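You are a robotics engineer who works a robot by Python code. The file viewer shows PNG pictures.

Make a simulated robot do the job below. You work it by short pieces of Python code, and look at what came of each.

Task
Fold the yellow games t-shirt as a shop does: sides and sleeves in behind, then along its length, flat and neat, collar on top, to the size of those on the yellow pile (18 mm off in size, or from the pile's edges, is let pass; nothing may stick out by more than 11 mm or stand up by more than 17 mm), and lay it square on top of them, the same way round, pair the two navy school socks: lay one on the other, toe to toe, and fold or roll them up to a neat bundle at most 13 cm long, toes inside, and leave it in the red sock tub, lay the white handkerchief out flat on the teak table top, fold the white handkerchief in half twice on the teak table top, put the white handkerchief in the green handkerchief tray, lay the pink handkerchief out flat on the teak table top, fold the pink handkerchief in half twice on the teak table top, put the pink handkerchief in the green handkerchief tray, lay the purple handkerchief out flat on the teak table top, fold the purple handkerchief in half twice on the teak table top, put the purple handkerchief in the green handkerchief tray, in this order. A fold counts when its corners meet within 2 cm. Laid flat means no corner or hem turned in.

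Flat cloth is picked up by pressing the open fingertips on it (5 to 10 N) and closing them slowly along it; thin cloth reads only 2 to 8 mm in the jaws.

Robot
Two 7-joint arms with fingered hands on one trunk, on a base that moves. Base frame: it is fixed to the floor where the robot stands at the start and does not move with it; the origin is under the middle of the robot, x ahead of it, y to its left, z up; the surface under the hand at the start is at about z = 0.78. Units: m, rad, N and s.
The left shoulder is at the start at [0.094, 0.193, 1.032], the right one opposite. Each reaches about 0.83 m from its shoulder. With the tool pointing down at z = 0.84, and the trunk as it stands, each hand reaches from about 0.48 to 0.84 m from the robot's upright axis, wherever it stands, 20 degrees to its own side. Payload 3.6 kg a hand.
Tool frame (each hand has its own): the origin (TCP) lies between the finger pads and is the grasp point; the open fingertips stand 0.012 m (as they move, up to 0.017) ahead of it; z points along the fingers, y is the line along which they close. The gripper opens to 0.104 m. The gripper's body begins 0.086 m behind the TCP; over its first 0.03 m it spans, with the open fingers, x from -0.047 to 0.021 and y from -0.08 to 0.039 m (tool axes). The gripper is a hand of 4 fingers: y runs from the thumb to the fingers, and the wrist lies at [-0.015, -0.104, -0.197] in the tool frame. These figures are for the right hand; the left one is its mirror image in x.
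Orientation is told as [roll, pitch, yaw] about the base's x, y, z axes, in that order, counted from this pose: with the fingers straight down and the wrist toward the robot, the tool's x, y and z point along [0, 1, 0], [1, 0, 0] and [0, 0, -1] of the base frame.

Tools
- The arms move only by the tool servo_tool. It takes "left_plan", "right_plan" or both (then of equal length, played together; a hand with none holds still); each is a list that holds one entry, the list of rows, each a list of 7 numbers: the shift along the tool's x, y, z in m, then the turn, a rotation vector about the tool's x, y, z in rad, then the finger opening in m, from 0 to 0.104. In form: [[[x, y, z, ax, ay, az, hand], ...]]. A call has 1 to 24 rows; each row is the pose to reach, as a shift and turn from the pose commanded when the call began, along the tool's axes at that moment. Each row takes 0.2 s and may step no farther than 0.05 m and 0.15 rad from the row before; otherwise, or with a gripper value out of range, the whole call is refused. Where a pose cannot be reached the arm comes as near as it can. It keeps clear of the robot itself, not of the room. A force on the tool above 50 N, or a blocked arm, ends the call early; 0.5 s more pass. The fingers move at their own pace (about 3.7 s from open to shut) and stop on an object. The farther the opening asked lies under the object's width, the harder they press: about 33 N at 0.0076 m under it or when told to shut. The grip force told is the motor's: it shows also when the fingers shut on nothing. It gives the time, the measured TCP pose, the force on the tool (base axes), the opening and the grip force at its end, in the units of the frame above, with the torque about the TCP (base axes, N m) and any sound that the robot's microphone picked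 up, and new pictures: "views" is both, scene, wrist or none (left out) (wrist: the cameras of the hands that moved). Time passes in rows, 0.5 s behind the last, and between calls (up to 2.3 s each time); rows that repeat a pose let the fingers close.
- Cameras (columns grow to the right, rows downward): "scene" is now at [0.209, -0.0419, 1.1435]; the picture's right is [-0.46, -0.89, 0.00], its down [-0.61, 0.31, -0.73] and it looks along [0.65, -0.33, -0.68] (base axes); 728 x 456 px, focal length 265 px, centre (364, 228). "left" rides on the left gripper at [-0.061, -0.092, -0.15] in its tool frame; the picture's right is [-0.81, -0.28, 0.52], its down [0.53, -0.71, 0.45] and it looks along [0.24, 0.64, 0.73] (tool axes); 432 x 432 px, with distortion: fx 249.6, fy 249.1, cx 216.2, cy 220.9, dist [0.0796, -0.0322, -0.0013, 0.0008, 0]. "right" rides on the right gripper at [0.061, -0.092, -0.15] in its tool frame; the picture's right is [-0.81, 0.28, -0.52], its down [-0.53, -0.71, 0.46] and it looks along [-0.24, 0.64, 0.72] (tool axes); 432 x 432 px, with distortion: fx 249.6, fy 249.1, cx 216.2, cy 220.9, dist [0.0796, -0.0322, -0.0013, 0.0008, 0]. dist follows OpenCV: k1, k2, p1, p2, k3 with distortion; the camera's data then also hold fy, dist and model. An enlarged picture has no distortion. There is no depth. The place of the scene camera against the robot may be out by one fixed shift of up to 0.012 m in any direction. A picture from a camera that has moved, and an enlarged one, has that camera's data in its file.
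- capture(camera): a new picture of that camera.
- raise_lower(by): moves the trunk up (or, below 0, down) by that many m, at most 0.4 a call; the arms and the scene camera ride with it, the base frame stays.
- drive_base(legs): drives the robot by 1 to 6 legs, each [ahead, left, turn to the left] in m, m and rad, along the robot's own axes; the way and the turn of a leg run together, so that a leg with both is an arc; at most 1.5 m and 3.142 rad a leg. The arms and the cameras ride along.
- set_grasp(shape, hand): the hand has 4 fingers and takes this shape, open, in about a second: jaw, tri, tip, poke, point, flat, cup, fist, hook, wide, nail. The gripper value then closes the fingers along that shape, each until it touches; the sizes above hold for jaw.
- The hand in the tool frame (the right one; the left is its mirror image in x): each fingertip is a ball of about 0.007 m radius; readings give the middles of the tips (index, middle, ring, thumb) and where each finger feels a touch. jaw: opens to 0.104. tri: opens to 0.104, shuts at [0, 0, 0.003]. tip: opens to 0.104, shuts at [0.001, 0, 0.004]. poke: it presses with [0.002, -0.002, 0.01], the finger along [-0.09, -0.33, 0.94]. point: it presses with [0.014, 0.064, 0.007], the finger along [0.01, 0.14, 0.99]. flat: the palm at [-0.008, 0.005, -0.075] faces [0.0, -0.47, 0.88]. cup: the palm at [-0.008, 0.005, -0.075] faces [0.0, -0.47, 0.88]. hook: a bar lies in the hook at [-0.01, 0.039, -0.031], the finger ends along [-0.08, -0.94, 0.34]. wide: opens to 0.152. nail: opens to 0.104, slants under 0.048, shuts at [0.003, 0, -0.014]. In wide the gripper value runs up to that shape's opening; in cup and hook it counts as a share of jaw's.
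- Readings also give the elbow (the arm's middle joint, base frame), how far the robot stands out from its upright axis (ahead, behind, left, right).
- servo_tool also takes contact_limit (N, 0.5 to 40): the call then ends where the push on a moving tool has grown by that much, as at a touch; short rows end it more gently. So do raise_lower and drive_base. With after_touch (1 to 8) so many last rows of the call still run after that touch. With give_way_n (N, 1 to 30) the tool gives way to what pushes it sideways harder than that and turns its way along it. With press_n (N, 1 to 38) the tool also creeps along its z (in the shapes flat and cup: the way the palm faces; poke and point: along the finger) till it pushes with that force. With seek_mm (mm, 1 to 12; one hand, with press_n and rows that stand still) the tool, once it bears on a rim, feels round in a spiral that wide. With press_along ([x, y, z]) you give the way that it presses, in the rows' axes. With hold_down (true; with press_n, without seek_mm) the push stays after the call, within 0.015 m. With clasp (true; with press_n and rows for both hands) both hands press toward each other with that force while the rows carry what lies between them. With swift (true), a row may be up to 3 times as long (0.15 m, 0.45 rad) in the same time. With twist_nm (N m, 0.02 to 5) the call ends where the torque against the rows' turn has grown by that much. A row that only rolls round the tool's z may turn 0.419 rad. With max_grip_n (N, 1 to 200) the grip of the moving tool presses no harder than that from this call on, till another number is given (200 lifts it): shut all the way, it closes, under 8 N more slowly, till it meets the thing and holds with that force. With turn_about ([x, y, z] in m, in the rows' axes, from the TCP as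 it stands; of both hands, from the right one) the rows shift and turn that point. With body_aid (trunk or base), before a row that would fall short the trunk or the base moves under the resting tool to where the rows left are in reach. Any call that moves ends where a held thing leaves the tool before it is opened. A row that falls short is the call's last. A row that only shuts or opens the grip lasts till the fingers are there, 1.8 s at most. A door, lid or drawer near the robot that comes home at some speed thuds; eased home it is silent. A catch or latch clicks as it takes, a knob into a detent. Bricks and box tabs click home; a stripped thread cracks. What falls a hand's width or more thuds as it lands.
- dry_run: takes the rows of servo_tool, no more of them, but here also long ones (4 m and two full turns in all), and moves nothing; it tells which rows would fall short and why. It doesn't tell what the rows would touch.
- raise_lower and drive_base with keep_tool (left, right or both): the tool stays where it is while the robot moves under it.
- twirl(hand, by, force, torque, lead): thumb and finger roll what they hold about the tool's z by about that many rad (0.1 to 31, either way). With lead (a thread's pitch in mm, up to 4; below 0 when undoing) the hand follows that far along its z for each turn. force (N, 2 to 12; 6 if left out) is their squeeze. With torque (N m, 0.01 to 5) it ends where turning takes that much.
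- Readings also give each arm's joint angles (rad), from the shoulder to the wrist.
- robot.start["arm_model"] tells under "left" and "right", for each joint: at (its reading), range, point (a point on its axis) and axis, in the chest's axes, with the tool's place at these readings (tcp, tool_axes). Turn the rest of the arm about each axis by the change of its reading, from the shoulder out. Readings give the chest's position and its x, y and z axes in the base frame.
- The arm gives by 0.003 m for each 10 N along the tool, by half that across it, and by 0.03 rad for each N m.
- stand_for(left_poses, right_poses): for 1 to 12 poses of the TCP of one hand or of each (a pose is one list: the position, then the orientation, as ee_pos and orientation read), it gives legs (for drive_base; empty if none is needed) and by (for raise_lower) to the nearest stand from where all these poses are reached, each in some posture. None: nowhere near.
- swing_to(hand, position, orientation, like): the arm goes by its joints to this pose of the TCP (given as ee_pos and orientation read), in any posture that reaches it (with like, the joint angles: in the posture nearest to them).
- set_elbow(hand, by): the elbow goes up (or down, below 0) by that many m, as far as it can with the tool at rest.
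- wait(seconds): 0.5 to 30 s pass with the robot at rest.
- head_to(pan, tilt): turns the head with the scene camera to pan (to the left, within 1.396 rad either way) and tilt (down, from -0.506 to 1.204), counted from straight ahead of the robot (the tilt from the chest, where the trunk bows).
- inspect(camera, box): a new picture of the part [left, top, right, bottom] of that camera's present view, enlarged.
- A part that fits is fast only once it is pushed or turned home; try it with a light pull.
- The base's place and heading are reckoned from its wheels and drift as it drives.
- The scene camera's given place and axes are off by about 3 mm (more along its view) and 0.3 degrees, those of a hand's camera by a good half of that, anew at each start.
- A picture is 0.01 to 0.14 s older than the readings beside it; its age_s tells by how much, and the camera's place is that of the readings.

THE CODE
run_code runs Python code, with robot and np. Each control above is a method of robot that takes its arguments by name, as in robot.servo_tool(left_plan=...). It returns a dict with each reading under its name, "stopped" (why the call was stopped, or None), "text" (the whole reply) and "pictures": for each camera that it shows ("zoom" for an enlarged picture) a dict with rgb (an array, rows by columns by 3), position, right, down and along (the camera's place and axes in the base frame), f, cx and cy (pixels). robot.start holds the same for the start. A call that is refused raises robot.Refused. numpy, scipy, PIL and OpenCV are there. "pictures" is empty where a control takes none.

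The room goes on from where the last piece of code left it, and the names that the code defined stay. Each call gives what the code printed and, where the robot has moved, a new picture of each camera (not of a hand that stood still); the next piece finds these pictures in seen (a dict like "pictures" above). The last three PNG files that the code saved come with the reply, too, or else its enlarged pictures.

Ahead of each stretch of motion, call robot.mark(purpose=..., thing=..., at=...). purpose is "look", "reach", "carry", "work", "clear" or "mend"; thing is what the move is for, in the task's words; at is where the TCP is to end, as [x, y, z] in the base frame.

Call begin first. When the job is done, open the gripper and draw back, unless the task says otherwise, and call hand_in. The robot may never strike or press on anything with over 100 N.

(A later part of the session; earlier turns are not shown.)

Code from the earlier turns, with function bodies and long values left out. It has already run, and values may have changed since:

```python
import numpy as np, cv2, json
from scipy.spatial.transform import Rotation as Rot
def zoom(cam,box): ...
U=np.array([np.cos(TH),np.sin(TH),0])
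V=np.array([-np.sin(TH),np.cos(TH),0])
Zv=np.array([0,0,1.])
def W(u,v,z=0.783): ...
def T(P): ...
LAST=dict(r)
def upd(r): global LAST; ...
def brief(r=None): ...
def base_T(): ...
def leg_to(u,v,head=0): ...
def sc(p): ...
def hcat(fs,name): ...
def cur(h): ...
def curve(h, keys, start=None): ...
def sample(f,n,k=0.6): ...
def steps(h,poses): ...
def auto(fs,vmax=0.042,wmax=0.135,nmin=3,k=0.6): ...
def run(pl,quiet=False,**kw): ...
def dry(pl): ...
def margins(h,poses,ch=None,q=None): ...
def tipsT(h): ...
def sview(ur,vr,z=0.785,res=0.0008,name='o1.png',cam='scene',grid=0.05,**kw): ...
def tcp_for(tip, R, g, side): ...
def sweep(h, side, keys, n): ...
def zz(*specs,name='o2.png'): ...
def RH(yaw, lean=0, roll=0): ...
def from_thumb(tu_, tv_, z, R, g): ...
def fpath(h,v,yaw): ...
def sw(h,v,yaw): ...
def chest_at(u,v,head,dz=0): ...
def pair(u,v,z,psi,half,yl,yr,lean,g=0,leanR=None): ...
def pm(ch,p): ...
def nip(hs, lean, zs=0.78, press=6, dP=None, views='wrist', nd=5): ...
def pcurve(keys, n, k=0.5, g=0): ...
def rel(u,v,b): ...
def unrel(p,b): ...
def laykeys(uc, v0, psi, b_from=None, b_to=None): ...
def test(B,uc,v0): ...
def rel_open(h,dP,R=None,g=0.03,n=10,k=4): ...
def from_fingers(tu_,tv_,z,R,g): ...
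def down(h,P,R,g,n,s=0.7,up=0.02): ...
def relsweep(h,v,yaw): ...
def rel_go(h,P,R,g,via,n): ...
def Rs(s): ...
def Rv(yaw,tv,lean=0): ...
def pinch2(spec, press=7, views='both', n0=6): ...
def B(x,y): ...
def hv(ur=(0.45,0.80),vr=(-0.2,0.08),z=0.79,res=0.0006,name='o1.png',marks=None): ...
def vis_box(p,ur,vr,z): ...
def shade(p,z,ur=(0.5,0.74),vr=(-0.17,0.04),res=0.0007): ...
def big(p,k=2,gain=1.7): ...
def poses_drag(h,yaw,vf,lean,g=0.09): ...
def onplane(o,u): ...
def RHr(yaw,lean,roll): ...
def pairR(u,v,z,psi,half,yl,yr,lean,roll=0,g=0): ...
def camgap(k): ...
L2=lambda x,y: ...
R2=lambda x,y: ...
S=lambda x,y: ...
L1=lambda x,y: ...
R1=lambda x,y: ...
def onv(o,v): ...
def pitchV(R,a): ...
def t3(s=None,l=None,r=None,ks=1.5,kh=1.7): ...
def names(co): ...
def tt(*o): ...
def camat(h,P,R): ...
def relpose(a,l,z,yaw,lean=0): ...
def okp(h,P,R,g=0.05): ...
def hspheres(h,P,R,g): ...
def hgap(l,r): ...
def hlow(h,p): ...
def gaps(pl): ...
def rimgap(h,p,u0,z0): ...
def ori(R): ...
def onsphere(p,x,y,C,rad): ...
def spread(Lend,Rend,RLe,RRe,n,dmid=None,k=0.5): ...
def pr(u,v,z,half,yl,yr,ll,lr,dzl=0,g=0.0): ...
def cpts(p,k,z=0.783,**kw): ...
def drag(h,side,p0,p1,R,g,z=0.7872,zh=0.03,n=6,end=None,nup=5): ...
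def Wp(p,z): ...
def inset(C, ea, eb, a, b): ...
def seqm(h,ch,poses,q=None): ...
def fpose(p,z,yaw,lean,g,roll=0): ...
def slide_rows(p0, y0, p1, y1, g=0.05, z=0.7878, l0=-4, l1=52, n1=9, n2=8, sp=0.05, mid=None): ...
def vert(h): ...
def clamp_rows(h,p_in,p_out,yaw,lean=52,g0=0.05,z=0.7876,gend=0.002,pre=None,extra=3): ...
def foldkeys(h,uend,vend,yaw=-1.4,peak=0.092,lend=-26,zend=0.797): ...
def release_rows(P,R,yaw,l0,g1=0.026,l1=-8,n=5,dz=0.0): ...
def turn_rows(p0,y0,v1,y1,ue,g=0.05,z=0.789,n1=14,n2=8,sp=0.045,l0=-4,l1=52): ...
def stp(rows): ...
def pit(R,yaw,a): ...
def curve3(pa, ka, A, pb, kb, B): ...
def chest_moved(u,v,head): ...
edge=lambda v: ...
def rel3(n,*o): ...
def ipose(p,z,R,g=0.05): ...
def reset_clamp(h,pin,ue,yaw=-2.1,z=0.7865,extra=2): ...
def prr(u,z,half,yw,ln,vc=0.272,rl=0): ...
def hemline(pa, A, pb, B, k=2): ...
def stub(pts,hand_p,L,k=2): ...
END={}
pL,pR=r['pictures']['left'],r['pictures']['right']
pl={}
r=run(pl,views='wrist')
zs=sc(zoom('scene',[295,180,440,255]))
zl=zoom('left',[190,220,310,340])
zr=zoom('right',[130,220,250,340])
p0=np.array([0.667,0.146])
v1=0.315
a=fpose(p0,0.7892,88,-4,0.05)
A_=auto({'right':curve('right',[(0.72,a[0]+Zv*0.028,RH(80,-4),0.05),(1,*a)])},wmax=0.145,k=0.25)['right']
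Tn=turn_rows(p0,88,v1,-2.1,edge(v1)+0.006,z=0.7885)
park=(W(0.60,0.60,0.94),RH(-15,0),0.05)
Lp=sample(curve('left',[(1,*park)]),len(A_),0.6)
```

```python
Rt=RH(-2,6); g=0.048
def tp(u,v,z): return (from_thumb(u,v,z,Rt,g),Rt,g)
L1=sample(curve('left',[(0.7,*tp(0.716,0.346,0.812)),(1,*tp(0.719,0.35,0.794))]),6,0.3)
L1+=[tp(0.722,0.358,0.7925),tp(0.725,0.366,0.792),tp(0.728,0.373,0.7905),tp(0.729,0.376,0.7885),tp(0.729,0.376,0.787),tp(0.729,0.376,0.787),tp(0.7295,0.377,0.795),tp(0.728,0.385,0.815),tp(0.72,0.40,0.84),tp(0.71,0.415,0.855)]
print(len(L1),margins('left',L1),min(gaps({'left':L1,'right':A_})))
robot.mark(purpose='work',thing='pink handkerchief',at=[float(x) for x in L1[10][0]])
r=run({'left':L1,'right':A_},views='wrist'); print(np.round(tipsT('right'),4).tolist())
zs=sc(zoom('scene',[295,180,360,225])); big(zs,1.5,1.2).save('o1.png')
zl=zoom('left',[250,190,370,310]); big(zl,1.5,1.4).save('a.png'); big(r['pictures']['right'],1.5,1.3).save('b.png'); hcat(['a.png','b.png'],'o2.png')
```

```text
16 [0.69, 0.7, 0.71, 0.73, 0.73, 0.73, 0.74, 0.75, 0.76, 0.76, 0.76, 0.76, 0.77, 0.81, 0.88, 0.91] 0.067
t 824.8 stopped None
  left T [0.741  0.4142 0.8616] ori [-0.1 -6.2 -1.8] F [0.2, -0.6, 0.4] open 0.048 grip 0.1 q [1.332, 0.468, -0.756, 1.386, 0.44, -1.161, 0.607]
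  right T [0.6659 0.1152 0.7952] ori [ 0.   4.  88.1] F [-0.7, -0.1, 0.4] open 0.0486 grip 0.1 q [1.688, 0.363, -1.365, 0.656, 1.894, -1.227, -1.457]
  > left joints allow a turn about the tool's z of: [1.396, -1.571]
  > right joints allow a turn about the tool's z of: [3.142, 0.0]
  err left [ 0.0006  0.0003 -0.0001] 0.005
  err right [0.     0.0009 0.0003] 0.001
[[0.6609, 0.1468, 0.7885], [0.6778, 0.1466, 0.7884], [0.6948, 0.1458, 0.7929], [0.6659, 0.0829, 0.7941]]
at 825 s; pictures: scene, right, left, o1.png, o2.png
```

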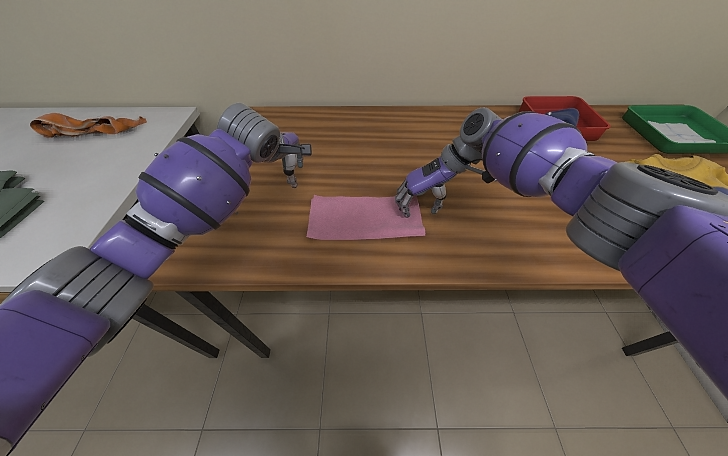

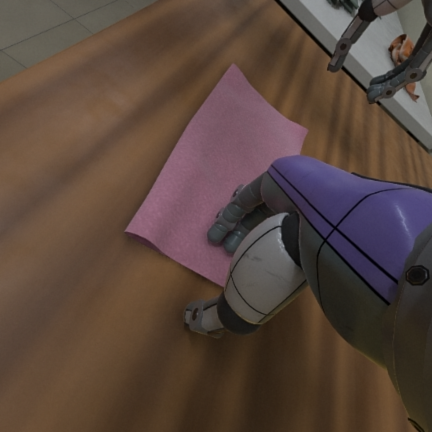

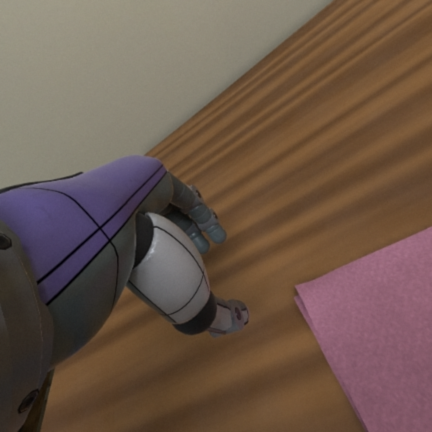

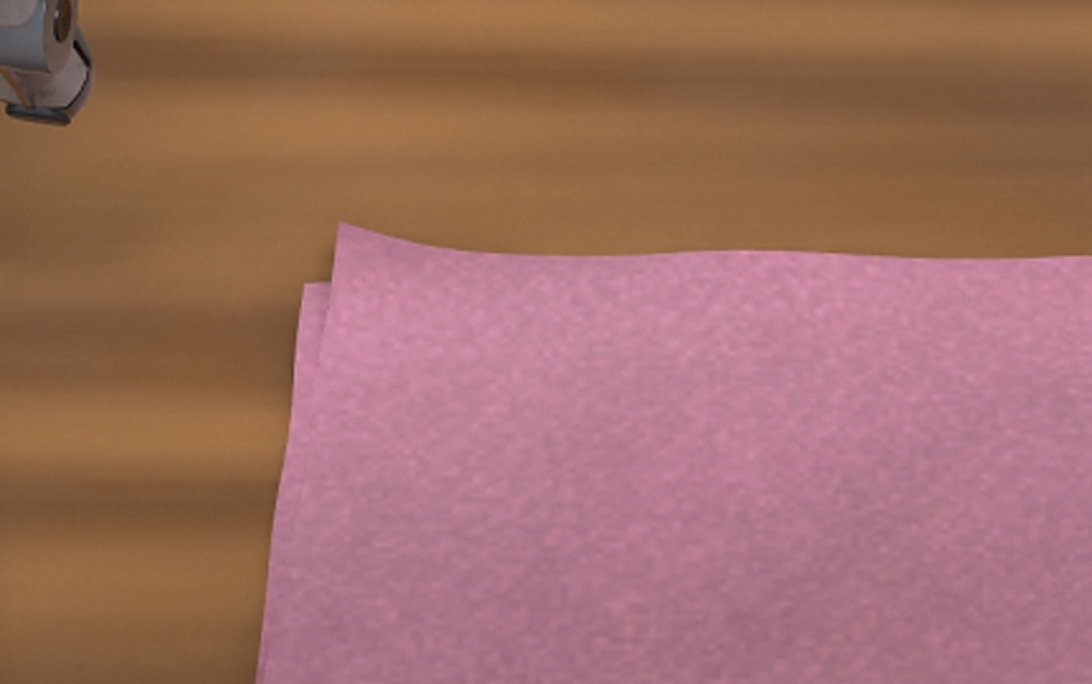

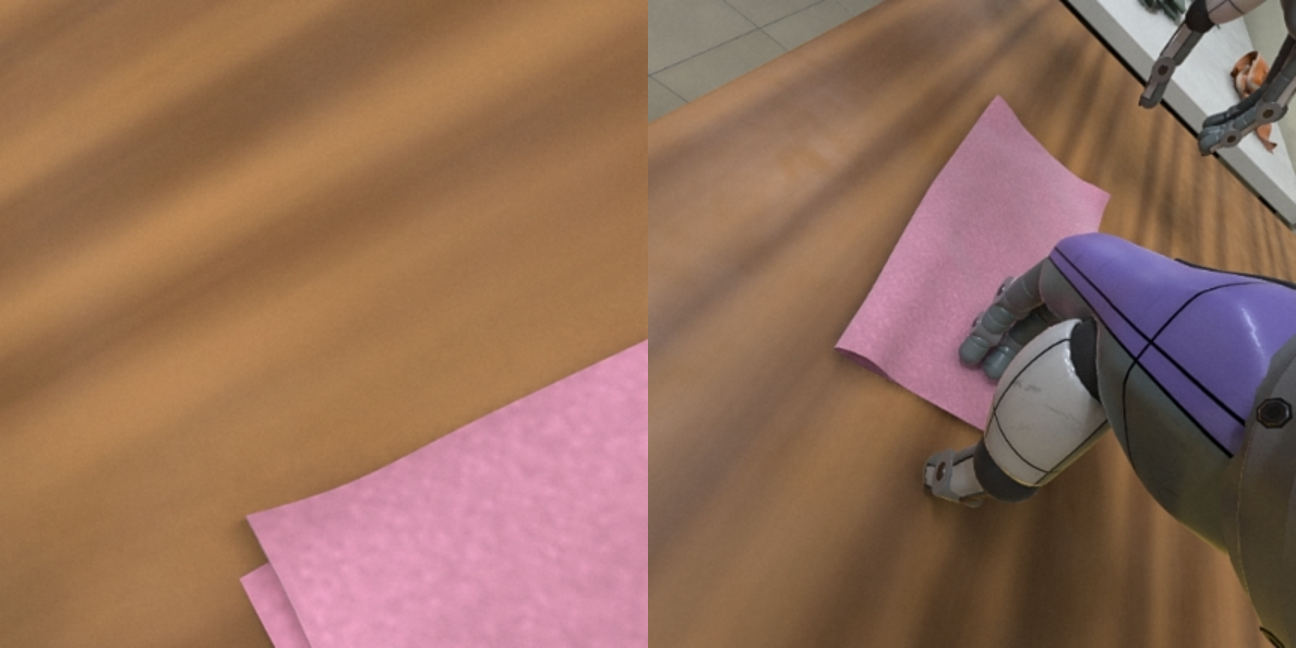

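```python
print('top',tt((zs,341/1.5,222/1.5),(zl,247/1.5,516/1.5)),'low',tt((zs,304/1.5,284/1.5),(zl,240/1.5,579/1.5)))
Tn=turn_rows(p0,88,v1,-2.1,edge(v1)+0.006,z=0.7868)
Tn=[fpose(p0,0.7868,88,-4,0.05)]+Tn
Lp=sample(curve('left',[(1,*park)]),12,0.6); Lp+=[Lp[-1]]*(len(Tn)-12)
print(min(gaps({'left':Lp,'right':Tn})))
robot.mark(purpose='work',thing='pink handkerchief',at=[float(x) for x in Tn[-1][0]])
r=run({'left':Lp,'right':Tn},views='wrist'); print(np.round(tipsT('right'),4).tolist())
big(r['pictures']['right'],2,1.3).save('o2.png')
sview((0.42,0.80),(0.16,0.52),z=0.784,res=0.0005,name='o1.png',grid=0.02)
```

```text
top (array([0.7344, 0.3778, 0.8016]), np.float64(0.0013)) low (array([0.7316, 0.3853, 0.7901]), np.float64(0.0009))
0.198
t 829.9 stopped None
  left T [0.6007 0.5996 0.9409] ori [  0.   -0.2 -15.1] F [0.2, -0.1, -0.1] open 0.0493 grip 0.1 q [1.068, 1.189, -0.468, 1.833, 1.166, -1.157, 0.213]
  right T [0.4724 0.3161 0.7651] ori [  0.5 -52.   -2.4] F [-0.3, -0.7, 1.4] open 0.0505 grip 0.0 q [1.08, 0.182, -1.911, 1.62, -0.963, -1.772, 1.878]
  > left joints allow a turn about the tool's z of: [2.793, -2.967]
  > right joints allow a turn about the tool's z of: [1.92, -2.967]
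  err left [ 0.0007 -0.0004  0.0009] 0.004
  err right [0.0001 0.0003 0.0014] 0.006
[[0.4964, 0.3215, 0.7884], [0.4954, 0.3044, 0.7876], [0.4909, 0.2875, 0.7898], [0.4541, 0.3172, 0.7364]]
at 830 s; pictures: scene, right, left, o2.png, o1.png
```

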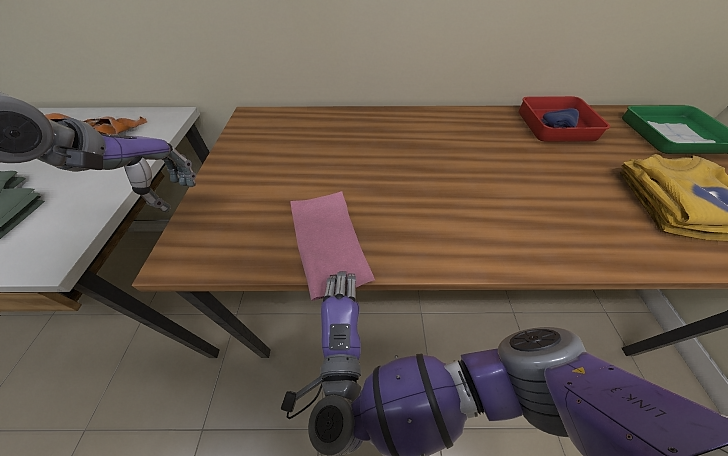

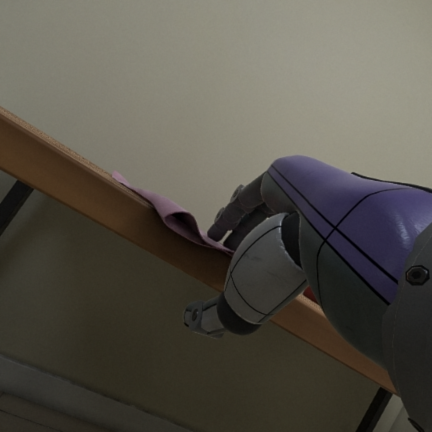

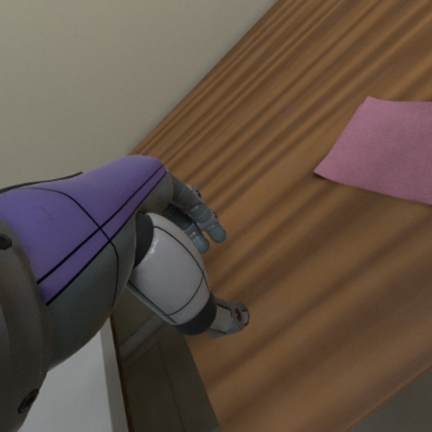

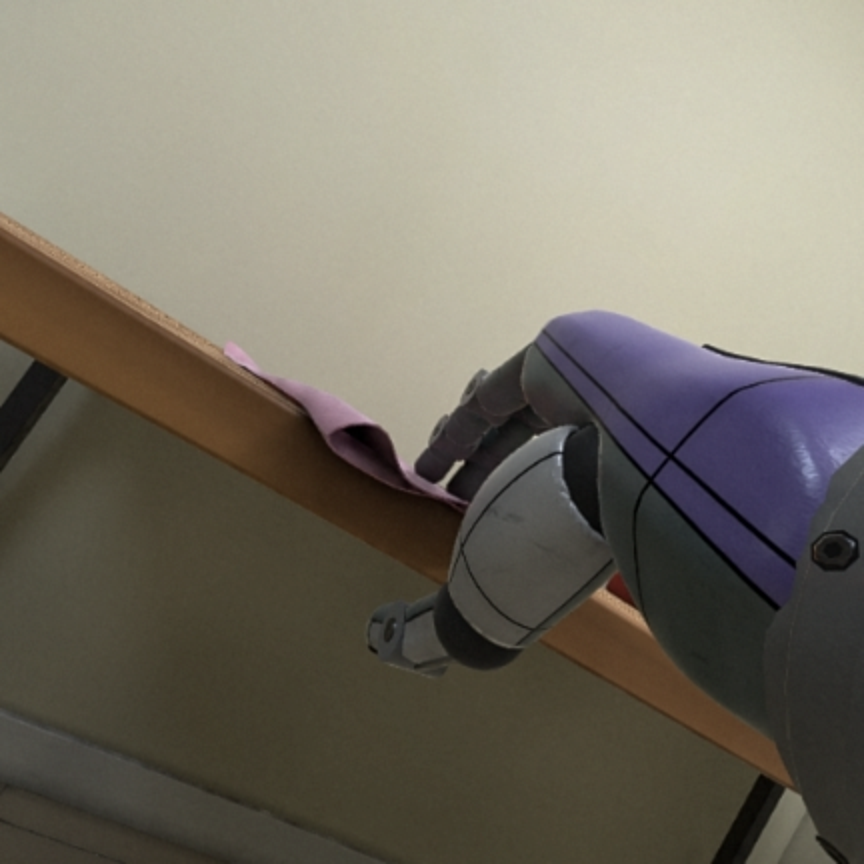

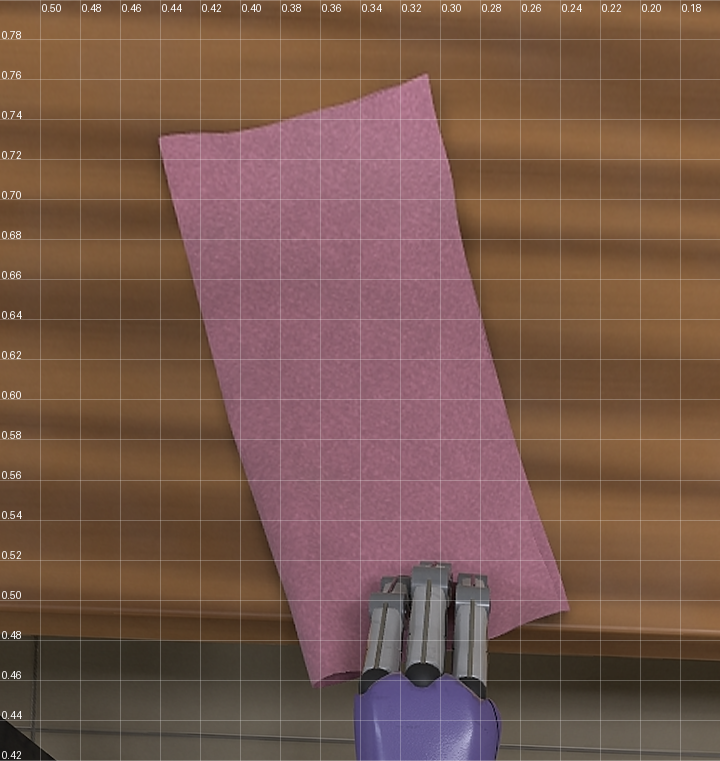

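```python
for yh in (-2.1,7,15.5):
  for a in (-58,-64,-70,-76):
    R=pit(RH(yh,52),15.5,a); p=(W(0.70,0.377,0.80),R,0); print(yh,a,margins('right',[(W(0.6,0.35,0.87),pit(RH(yh,52),15.5,-56),0),p]),okp('right',*p[:2]),np.round(np.degrees(ori(R)),0))
```

```text
-2.1 -58 [0.36, -0.201] False [-15.   5. -11.]
-2.1 -64 [0.36, -0.203] False [-16.  10. -11.]
-2.1 -70 [0.36, -0.206] False [-17.  16. -11.]
-2.1 -76 [0.36, -0.211] False [-18.  22. -12.]
7 -58 [0.48, 0.03] True [-7.  6. -5.]
7 -64 [0.48, -0.028] False [-8. 12. -5.]
7 -70 [0.48, -0.11] False [-8. 18. -6.]
7 -76 [0.48, -0.137] False [-9. 24. -6.]
15.5 -58 [0.56, 0.17] True [-0.  6. -0.]
15.5 -64 [0.56, -0.012] False [-0. 12. -0.]
15.5 -70 [0.56, -0.072] False [-0. 18. -0.]
15.5 -76 [0.56, -0.098] False [-0. 24. -0.]
at 830 s; pictures: scene
```

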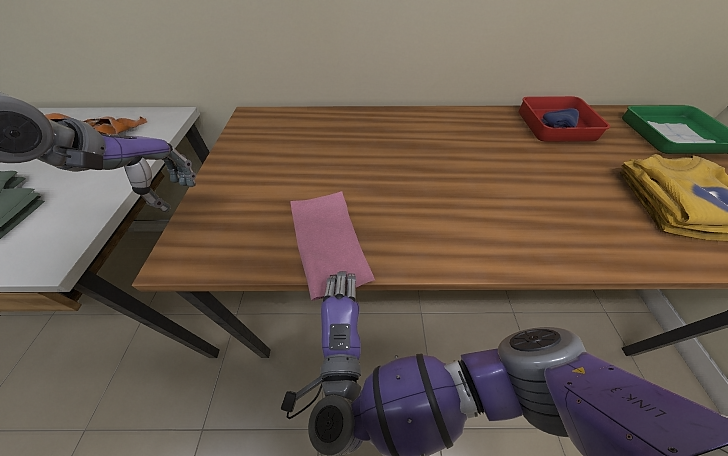

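```python
ub,vb,hd=base_T()
for du,dv in((0,0.055),(0.02,0.055),(0.03,0.06),(0,0.09),(0.02,0.09),(0,0.12),(0.02,0.12)):
    ch=chest_moved(ub+du,vb+dv,hd); out=[]
    for nm,vn,ya in(('skew',0.315,15.5),('square',0.37,2)):
        Rc=RH(-2.1,52)
        ps=[(W(0.48,vn,0.785),Rc,0),(W(0.52,vn+0.01,0.855),pit(Rc,ya,-30),0),(W(0.6,(vn+0.377)/2,0.875),pit(Rc,ya,-56),0),(W(0.705,0.377,0.80),pit(Rc,ya,-68),0),(W(0.705,0.377,0.80),pit(Rc,ya,-76),0)]
        out.append((nm,margins('right',ps,ch=ch)))
    print(du,dv,out)
```

```text
0 0.055 [('skew', [0.64, 0.42, 0.22, -0.053, -0.101]), ('square', [0.63, 0.43, 0.26, -0.013, -0.056])]
0.02 0.055 [('skew', [0.63, 0.37, 0.18, -0.058, -0.085]), ('square', [0.62, 0.41, 0.21, 0.15, -0.052])]
0.03 0.06 [('skew', [0.63, 0.33, 0.16, 0.08, -0.118]), ('square', [0.62, 0.41, 0.19, 0.21, -0.039])]
0 0.09 [('skew', [0.64, 0.34, 0.21, -0.022, -0.042]), ('square', [0.64, 0.44, 0.25, 0.17, -0.032])]
0.02 0.09 [('skew', [0.61, 0.29, 0.17, 0.17, -0.068]), ('square', [0.63, 0.39, 0.2, 0.27, -0.007])]
0 0.12 [('skew', [0.6, 0.29, 0.24, 0.21, -0.028]), ('square', [0.64, 0.37, 0.26, 0.29, -0.02])]
0.02 0.12 [('skew', [0.57, 0.23, 0.17, 0.3, 0.06]), ('square', [0.63, 0.32, 0.2, 0.36, 0.24])]
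at 830 s; pictures: none, as the robot has not moved
```

```python
for du,dv in((0.05,0.05),(0.045,0.06),(0.06,0.05),(0.06,0.04)):
    ch=chest_moved(ub+du,vb+dv,hd); Rc=RH(-2.1,52); ya=15.5
    ps=[(W(0.61,0.37,0.875),pit(Rc,ya,-50),0),(W(0.66,0.37,0.85),pit(Rc,ya,-66),0),(W(0.695,0.374,0.80),pit(Rc,ya,-70),0),(W(0.74,0.385,0.82),RH(8,-3),0),(W(0.68,0.30,0.87),RH(12,-4),0)]
    S_=slide_rows((0.64,0.345),16,(edge(0.32)+0.006,0.32),-2.1,n1=6,n2=8)
    up_=[(W(0.485,0.32,0.82),Rc,0),(W(0.56,0.29,0.91),Rc,0),(W(0.70,0.17,1.0),RH(-2,40),0)]
    print(du,dv,margins('right',ps+S_+up_,ch=ch))
```

```text
0.05 0.05 [0.23, 0.39, 0.21, 0.42, 0.73, 0.73, 0.67, 0.59, 0.49, 0.41, 0.36, 0.31, 0.28, 0.37, 0.4, 0.46, 0.54, 0.64, 0.7, 0.53, 0.3, 0.36]
0.045 0.06 [0.25, 0.42, 0.23, 0.43, 0.74, 0.75, 0.69, 0.6, 0.51, 0.43, 0.38, 0.33, 0.31, 0.36, 0.39, 0.45, 0.53, 0.62, 0.72, 0.52, 0.3, 0.38]
0.06 0.05 [0.2, 0.41, 0.25, 0.44, 0.72, 0.72, 0.65, 0.57, 0.47, 0.39, 0.34, 0.29, 0.27, 0.35, 0.39, 0.45, 0.53, 0.63, 0.7, 0.52, 0.28, 0.33]
0.06 0.04 [0.2, 0.37, 0.2, 0.41, 0.71, 0.71, 0.65, 0.56, 0.47, 0.38, 0.33, 0.28, 0.25, 0.38, 0.41, 0.47, 0.55, 0.65, 0.68, 0.54, 0.3, 0.33]
at 830 s; pictures: none, as the robot has not moved
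```

```python
pin=np.array([edge(v1)+0.0065,v1]); pout=np.array([edge(v1)-0.0015,v1])
rows=[fpose(pin,0.7865,-2.1,52,0.05)]+clamp_rows('right',pin,pout,-2.1,z=0.7865,gend=0.001,extra=2)
robot.mark(purpose='reach',thing='pink handkerchief',at=[float(x) for x in rows[-1][0]])
r=run({'right':rows},views='wrist'); print(np.round(tipsT('right'),4).tolist())
big(r['pictures']['right'],2,1.4).save('o2.png')
sview((0.42,0.80),(0.16,0.52),z=0.784,res=0.0005,name='o1.png',grid=0.02)
```

```text
t 832.8 stopped None
  left T [0.6003 0.5995 0.9408] ori [  0.   -0.2 -15.1] F [0.2, -0.2, 0.0] open 0.0493 grip 0.0 q [1.066, 1.189, -0.468, 1.833, 1.166, -1.155, 0.213]
  right T [0.4786 0.3149 0.7831] ori [ -0.5 -52.   -1.5] F [-3.7, -0.7, 3.8] open 0.0061 grip 4.7 q [0.993, 0.227, -1.758, 1.682, -1.065, -1.67, 1.756]
  > right_touch: [-, -, -, [0.0013, 0.0006, 0.0075]]
  > right joints allow a turn about the tool's z of: [1.92, -2.967]
  err right [-0.0013 -0.0004  0.0004] 0.006
[[0.4941, 0.3198, 0.7975], [0.4882, 0.3035, 0.787], [0.4843, 0.286, 0.7894], [0.4792, 0.3161, 0.7782]]
at 833 s; pictures: scene, right, o2.png, o1.png
```

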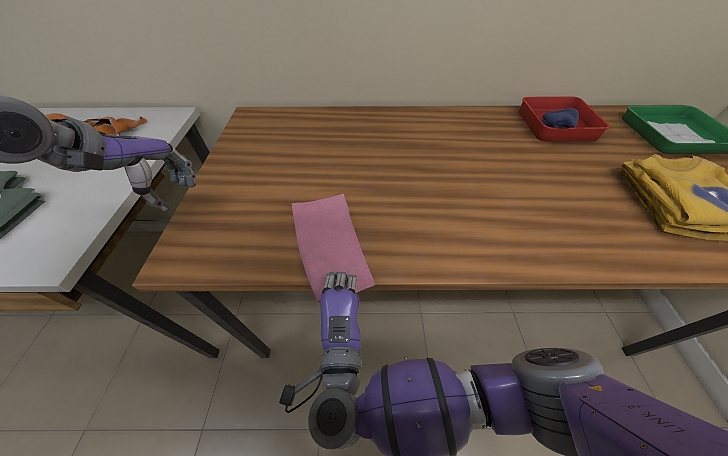

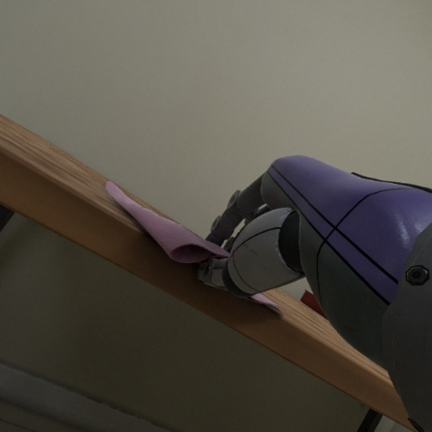

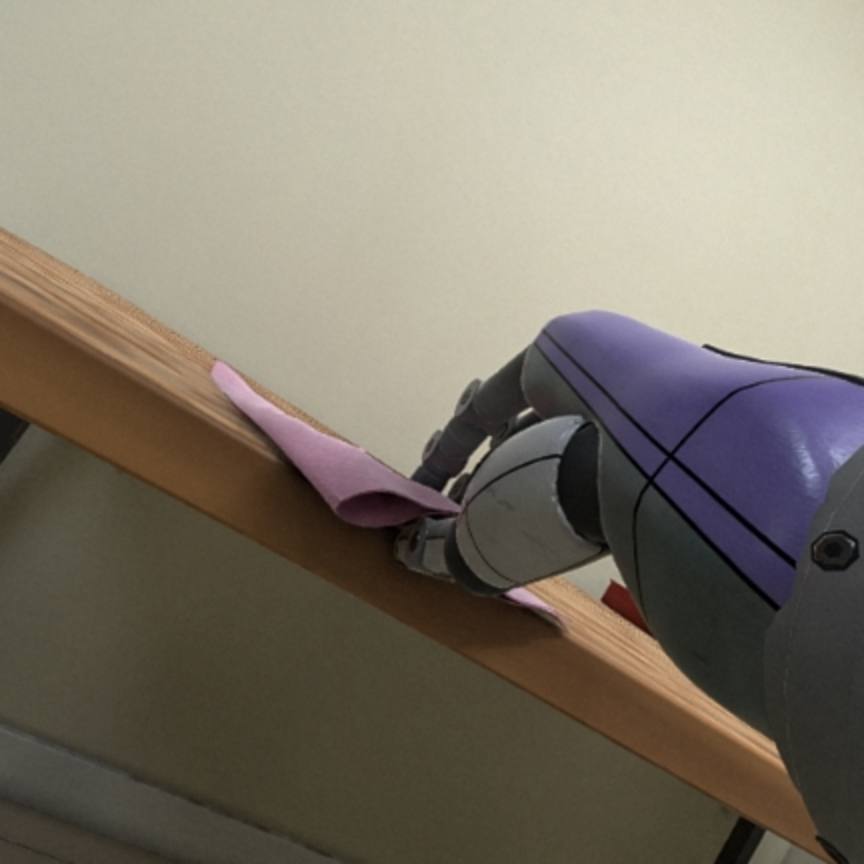

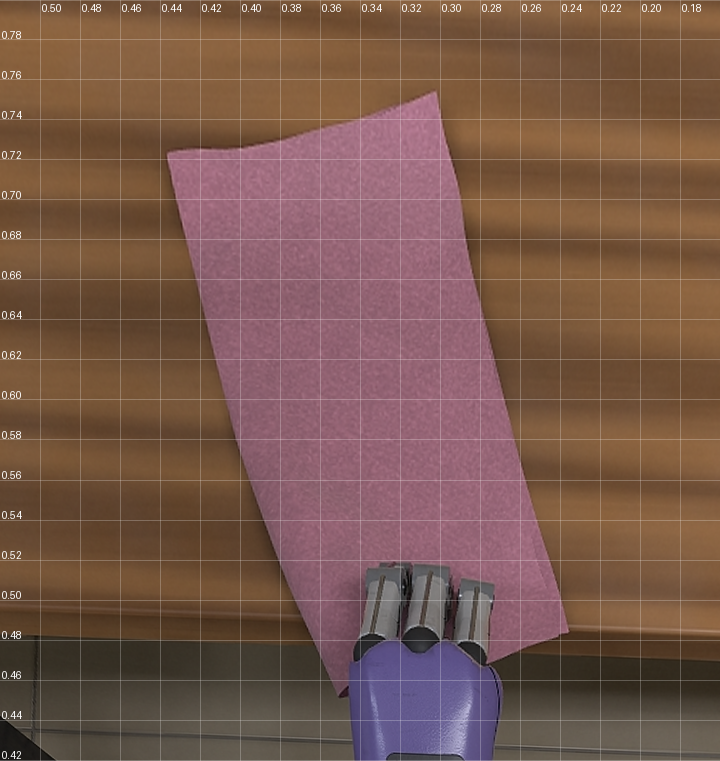

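```python
Rc=RH(-2.1,52); ya=15.0; axs=np.array([np.cos(np.radians(ya)),np.sin(np.radians(ya)),0]); lf=np.array([-axs[1],axs[0],0])
P=cur('right')[0]
f=curve('right',[(0.3,W(0.482,0.3145,0.818),pit(Rc,ya,-8),0),(0.65,W(0.505,0.313,0.85),pit(Rc,ya,-24),0),(1,W(0.533,0.313,0.868),pit(Rc,ya,-42),0)])
rows=sample(f,8,0.3); print(steps('right',rows),margins('right',rows))
robot.mark(purpose='work',thing='pink handkerchief',at=[float(x) for x in W(0.69,0.372,0.80)])
r=run({'right':rows},quiet=True); print(r['stopped'],LAST['right_opening'],LAST['right_gripper_force'])
if not r['stopped']:
    ub,vb,hd=base_T(); r=upd(robot.drive_base(legs=[leg_to(ub+0.055,vb+0.05,hd)])); brief(r); print(base_T())
    pR=robot.capture(camera='right')['pictures']['right']; pL=robot.capture(camera='left')['pictures']['left']
    big(pL,2,1.2).save('a.png'); big(pR,2,1.2).save('b.png'); hcat(['a.png','b.png'],'o2.png')
```

```text
(np.float64(0.01710021012083981), np.float64(0.12171168588530344)) [0.63, 0.59, 0.54, 0.48, 0.41, 0.35, 0.3, 0.27]
None 0.0017 18.5
t 836.8 stopped None
  left T [0.6543 0.6486 0.9407] ori [  0.   -0.2 -15.2] F [0.2, -0.1, 0.1] open 0.0493 grip 0.1 q [1.068, 1.189, -0.468, 1.834, 1.166, -1.157, 0.213]
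  right T [0.5868 0.3609 0.868 ] ori [-11.5 -10.7   4.2] F [-0.5, -0.8, -0.2] open 0.002 grip 33.2 q [1.222, 0.126, -1.225, 1.918, -0.093, -1.836, 1.012]
(np.float64(0.11379432558172706), np.float64(0.3171858626505915), np.float64(-2.2189874285686026))
at 837 s; pictures: scene, right, left, o2.png
```

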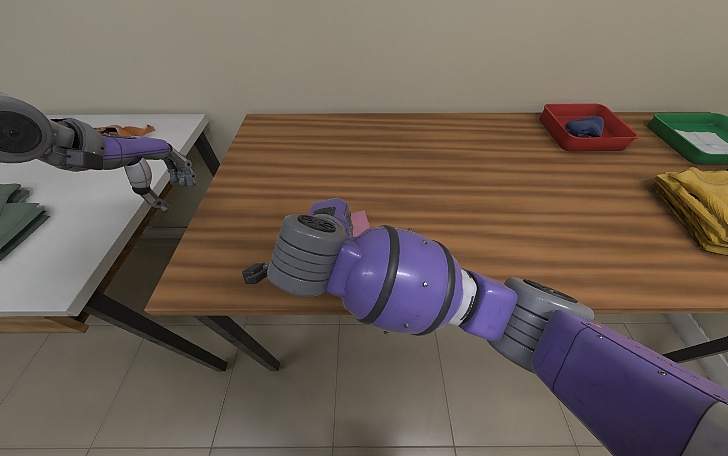

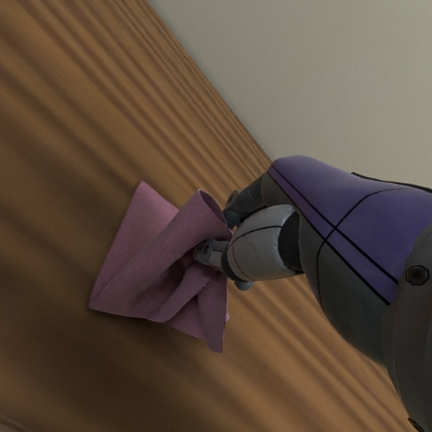

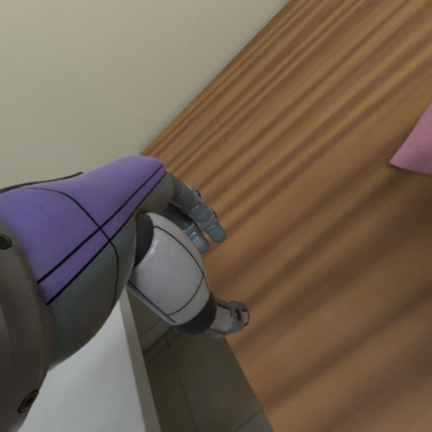

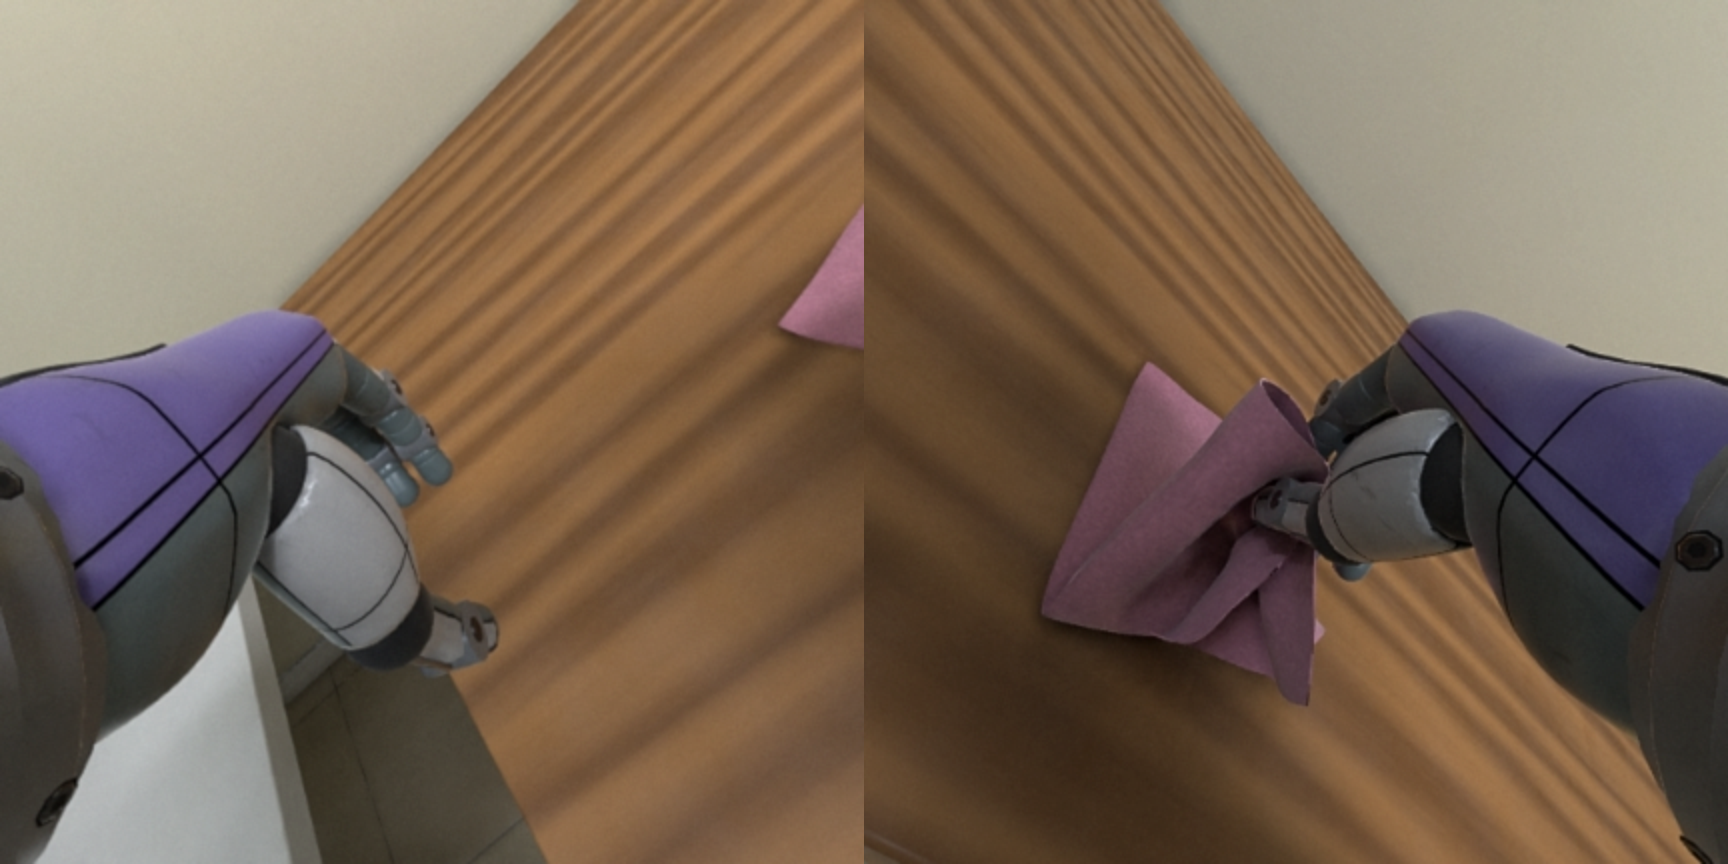

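```python
print('crease far',tt((pL,779/2,325/2),(pR,283/2,362/2)))
zs=sc(zoom('scene',[335,195,385,230])); big(zs,1,1.2).save('o1.png')
zr=zoom('right',[150,200,270,370]); big(zr,2,1.6).save('o2.png')
```

```text
crease far (array([0.7044, 0.4359, 0.7886]), np.float64(0.0004))
at 837 s; pictures: o1.png, o2.png
```

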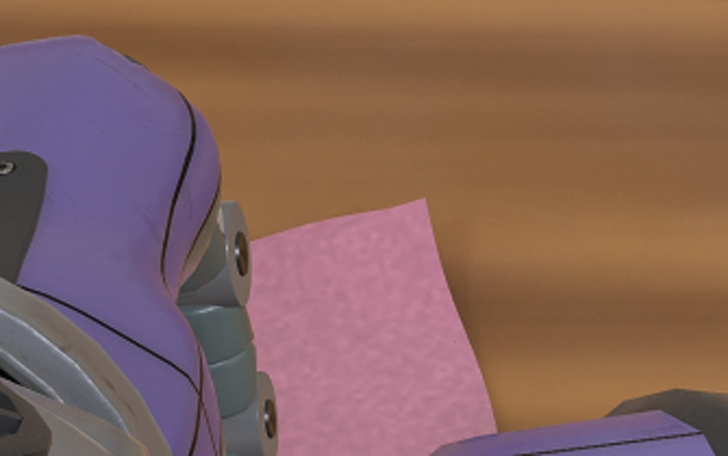

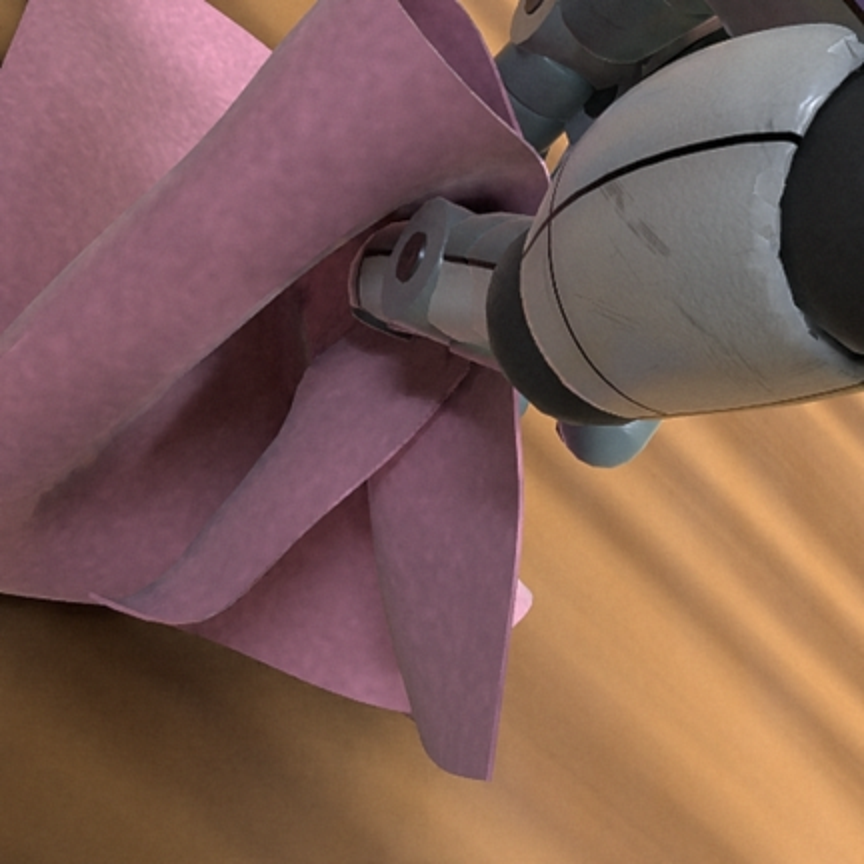

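```python
ax3=axs[0]*U+axs[1]*V
def RR(a,yw,rl): return Rot.from_rotvec(ax3*np.radians(rl)).as_matrix()@Rot.from_rotvec(Zv*np.radians(yw)).as_matrix()@pit(Rc,ya,a)
tgt=(W(0.612,0.348,0.885),RR(-58,35,38),0.0)
rows=auto({'right':curve('right',[(1,*tgt)])},wmax=0.14,k=0.4)['right']; print(len(rows),margins('right',rows),np.round(np.degrees(ori(tgt[1])))); t=dry({'right':rows})['text']
if t.startswith('every'):
    robot.mark(purpose='work',thing='pink handkerchief',at=[float(x) for x in tgt[0]])
    r=run({'right':rows},views='wrist'); pR=r['pictures']['right']; pL=robot.capture(camera='left')['pictures']['left']
    big(pR,2,1.4).save('o2.png'); zs=sc(zoom('scene',[280,170,440,290])); big(zs,1.5,1.2).save('o1.png')
```

```text
8 [0.25, 0.35, 0.48, 0.49, 0.52, 0.56, 0.62, 0.67] [ 20. -11.  22.]
every row is in reach
right fingertips at the last pose, as now bent (base frame): [[0.699, 0.186, 0.889], [0.685, 0.165, 0.88], [0.697, 0.148, 0.878], [0.686, 0.181, 0.89]]
t 839.3 stopped None
  left T [0.6545 0.6489 0.9405] ori [  0.   -0.2 -15.2] F [0.1, -0.1, 0.2] open 0.0493 grip 0.1 q [1.066, 1.187, -0.468, 1.833, 1.166, -1.155, 0.213]
  right T [0.6122 0.348  0.8855] ori [ 20.3 -11.1  37.5] F [-0.6, -0.2, -0.4] open 0.002 grip 33.1 q [1.215, 0.518, -0.918, 1.845, 0.974, -0.958, 0.367]
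  > right joints allow a turn about the tool's z of: [2.793, -2.967]
  err right [0.0002 0.     0.0005] 0.002
at 839 s; pictures: scene, right, o2.png, o1.png
```

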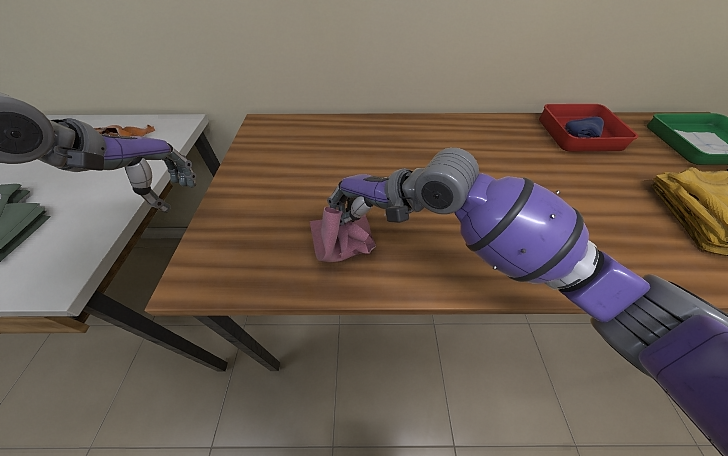

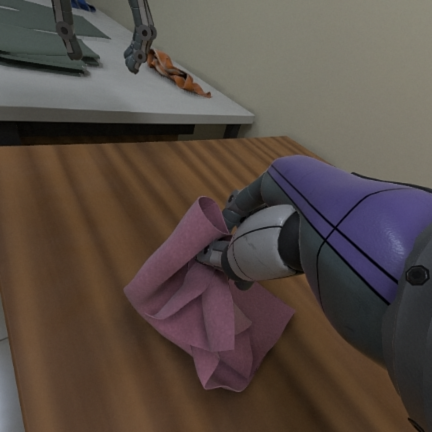

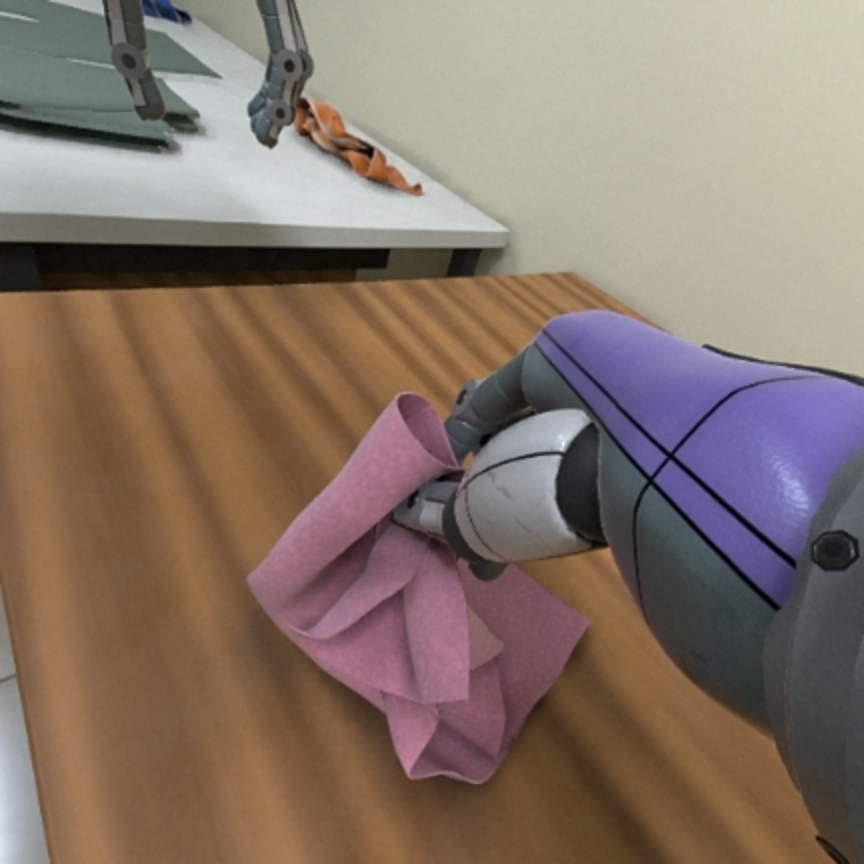

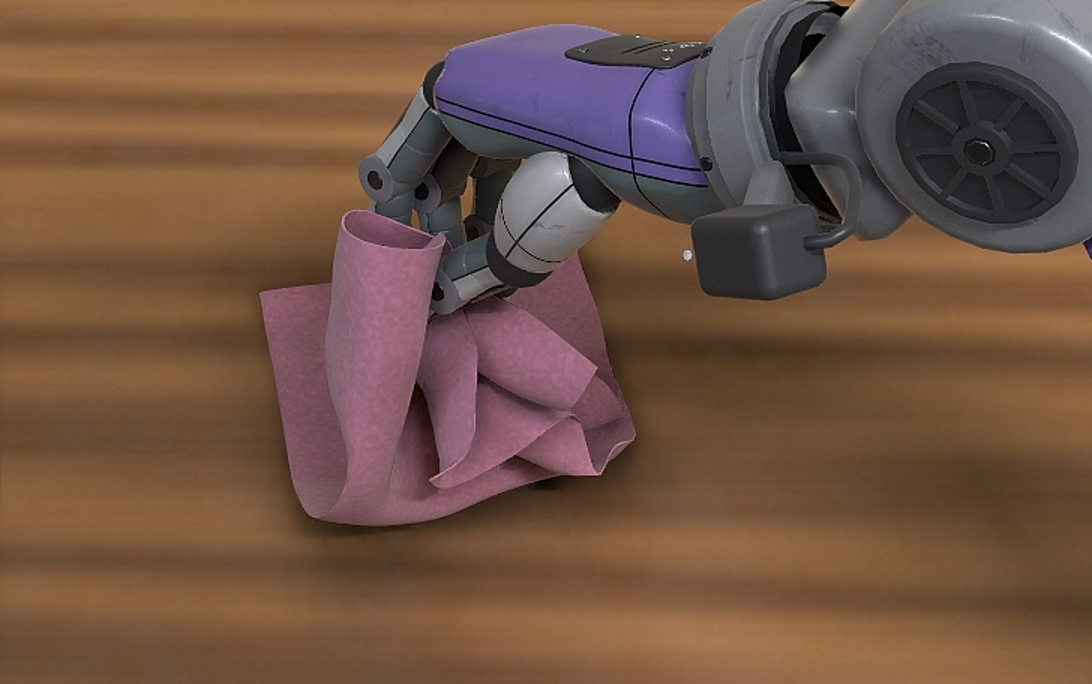

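```python
ub,vb,hd=base_T()
for u_b in (0.06,0.08,0.10):
  for yw in (22,30):
    ch=chest_moved(u_b,vb,hd); out=[]
    for h,sg in(('left',1),('right',-1)):
        R=RH(-2.1-sg*yw,52); v=vb-0.015+sg*0.044
        ps=[(W(0.53,v,0.80),RH(-2.1-sg*yw,5),0),(W(0.475,v,0.765),R,0),(W(0.482,v,0.785),R,0),(W(0.52,v,0.855),pit(R,-2,-30),0),(W(0.6,v,0.875),pit(R,-2,-56),0),(W(0.705,v,0.80),pit(R,-2,-72),0),(W(0.705,v,0.80),pit(R,-2,-80),0)]
        out.append(ps); print(u_b,yw,h,margins(h,ps,ch=ch))
    print([hgap(a,b) for a,b in zip(*out)])
ch=chest_moved(0.08,vb,hd); print(margins('right',[(W(0.5,0.32,0.86),pit(Rc,ya,-20),0),(W(0.46,0.31,0.82),Rc,0),(W(0.44,0.305,0.795),pit(Rc,ya,6),0)],ch=ch))
```

```text
0.06 22 left [0.46, 0.64, 0.57, 0.25, 0.68, 0.61, -0.006]
0.06 22 right [0.47, 0.64, 0.58, 0.26, 0.7, 0.57, -0.014]
[0.009, 0.053, 0.053, 0.053, 0.053, 0.053, 0.053]
0.06 30 left [0.48, 0.63, 0.59, 0.3, 0.73, 0.59, -0.015]
0.06 30 right [0.49, 0.6, 0.59, 0.31, 0.75, 0.52, -0.019]
[0.02, 0.053, 0.053, 0.053, 0.053, 0.053, 0.053]
0.08 22 left [0.4, 0.61, 0.54, 0.19, 0.6, 0.69, 0.57]
0.08 22 right [0.4, 0.61, 0.54, 0.2, 0.62, 0.67, 0.51]
[0.009, 0.053, 0.053, 0.053, 0.053, 0.053, 0.053]
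0.08 30 left [0.41, 0.58, 0.55, 0.24, 0.64, 0.72, 0.5]
0.08 30 right [0.42, 0.56, 0.56, 0.25, 0.66, 0.7, 0.4]
[0.02, 0.053, 0.053, 0.053, 0.053, 0.053, 0.053]
0.1 22 left [0.33, 0.59, 0.51, 0.14, 0.52, 0.75, 0.67]
0.1 22 right [0.34, 0.58, 0.51, 0.14, 0.53, 0.73, 0.64]
[0.009, 0.053, 0.053, 0.053, 0.053, 0.053, 0.053]
0.1 30 left [0.35, 0.55, 0.52, 0.18, 0.56, 0.79, 0.69]
0.1 30 right [0.35, 0.52, 0.52, 0.19, 0.57, 0.77, 0.67]
[0.02, 0.053, 0.053, 0.053, 0.053, 0.053, 0.053]
[0.32, 0.52, 0.67]
at 839 s; pictures: none, as the robot has not moved
```

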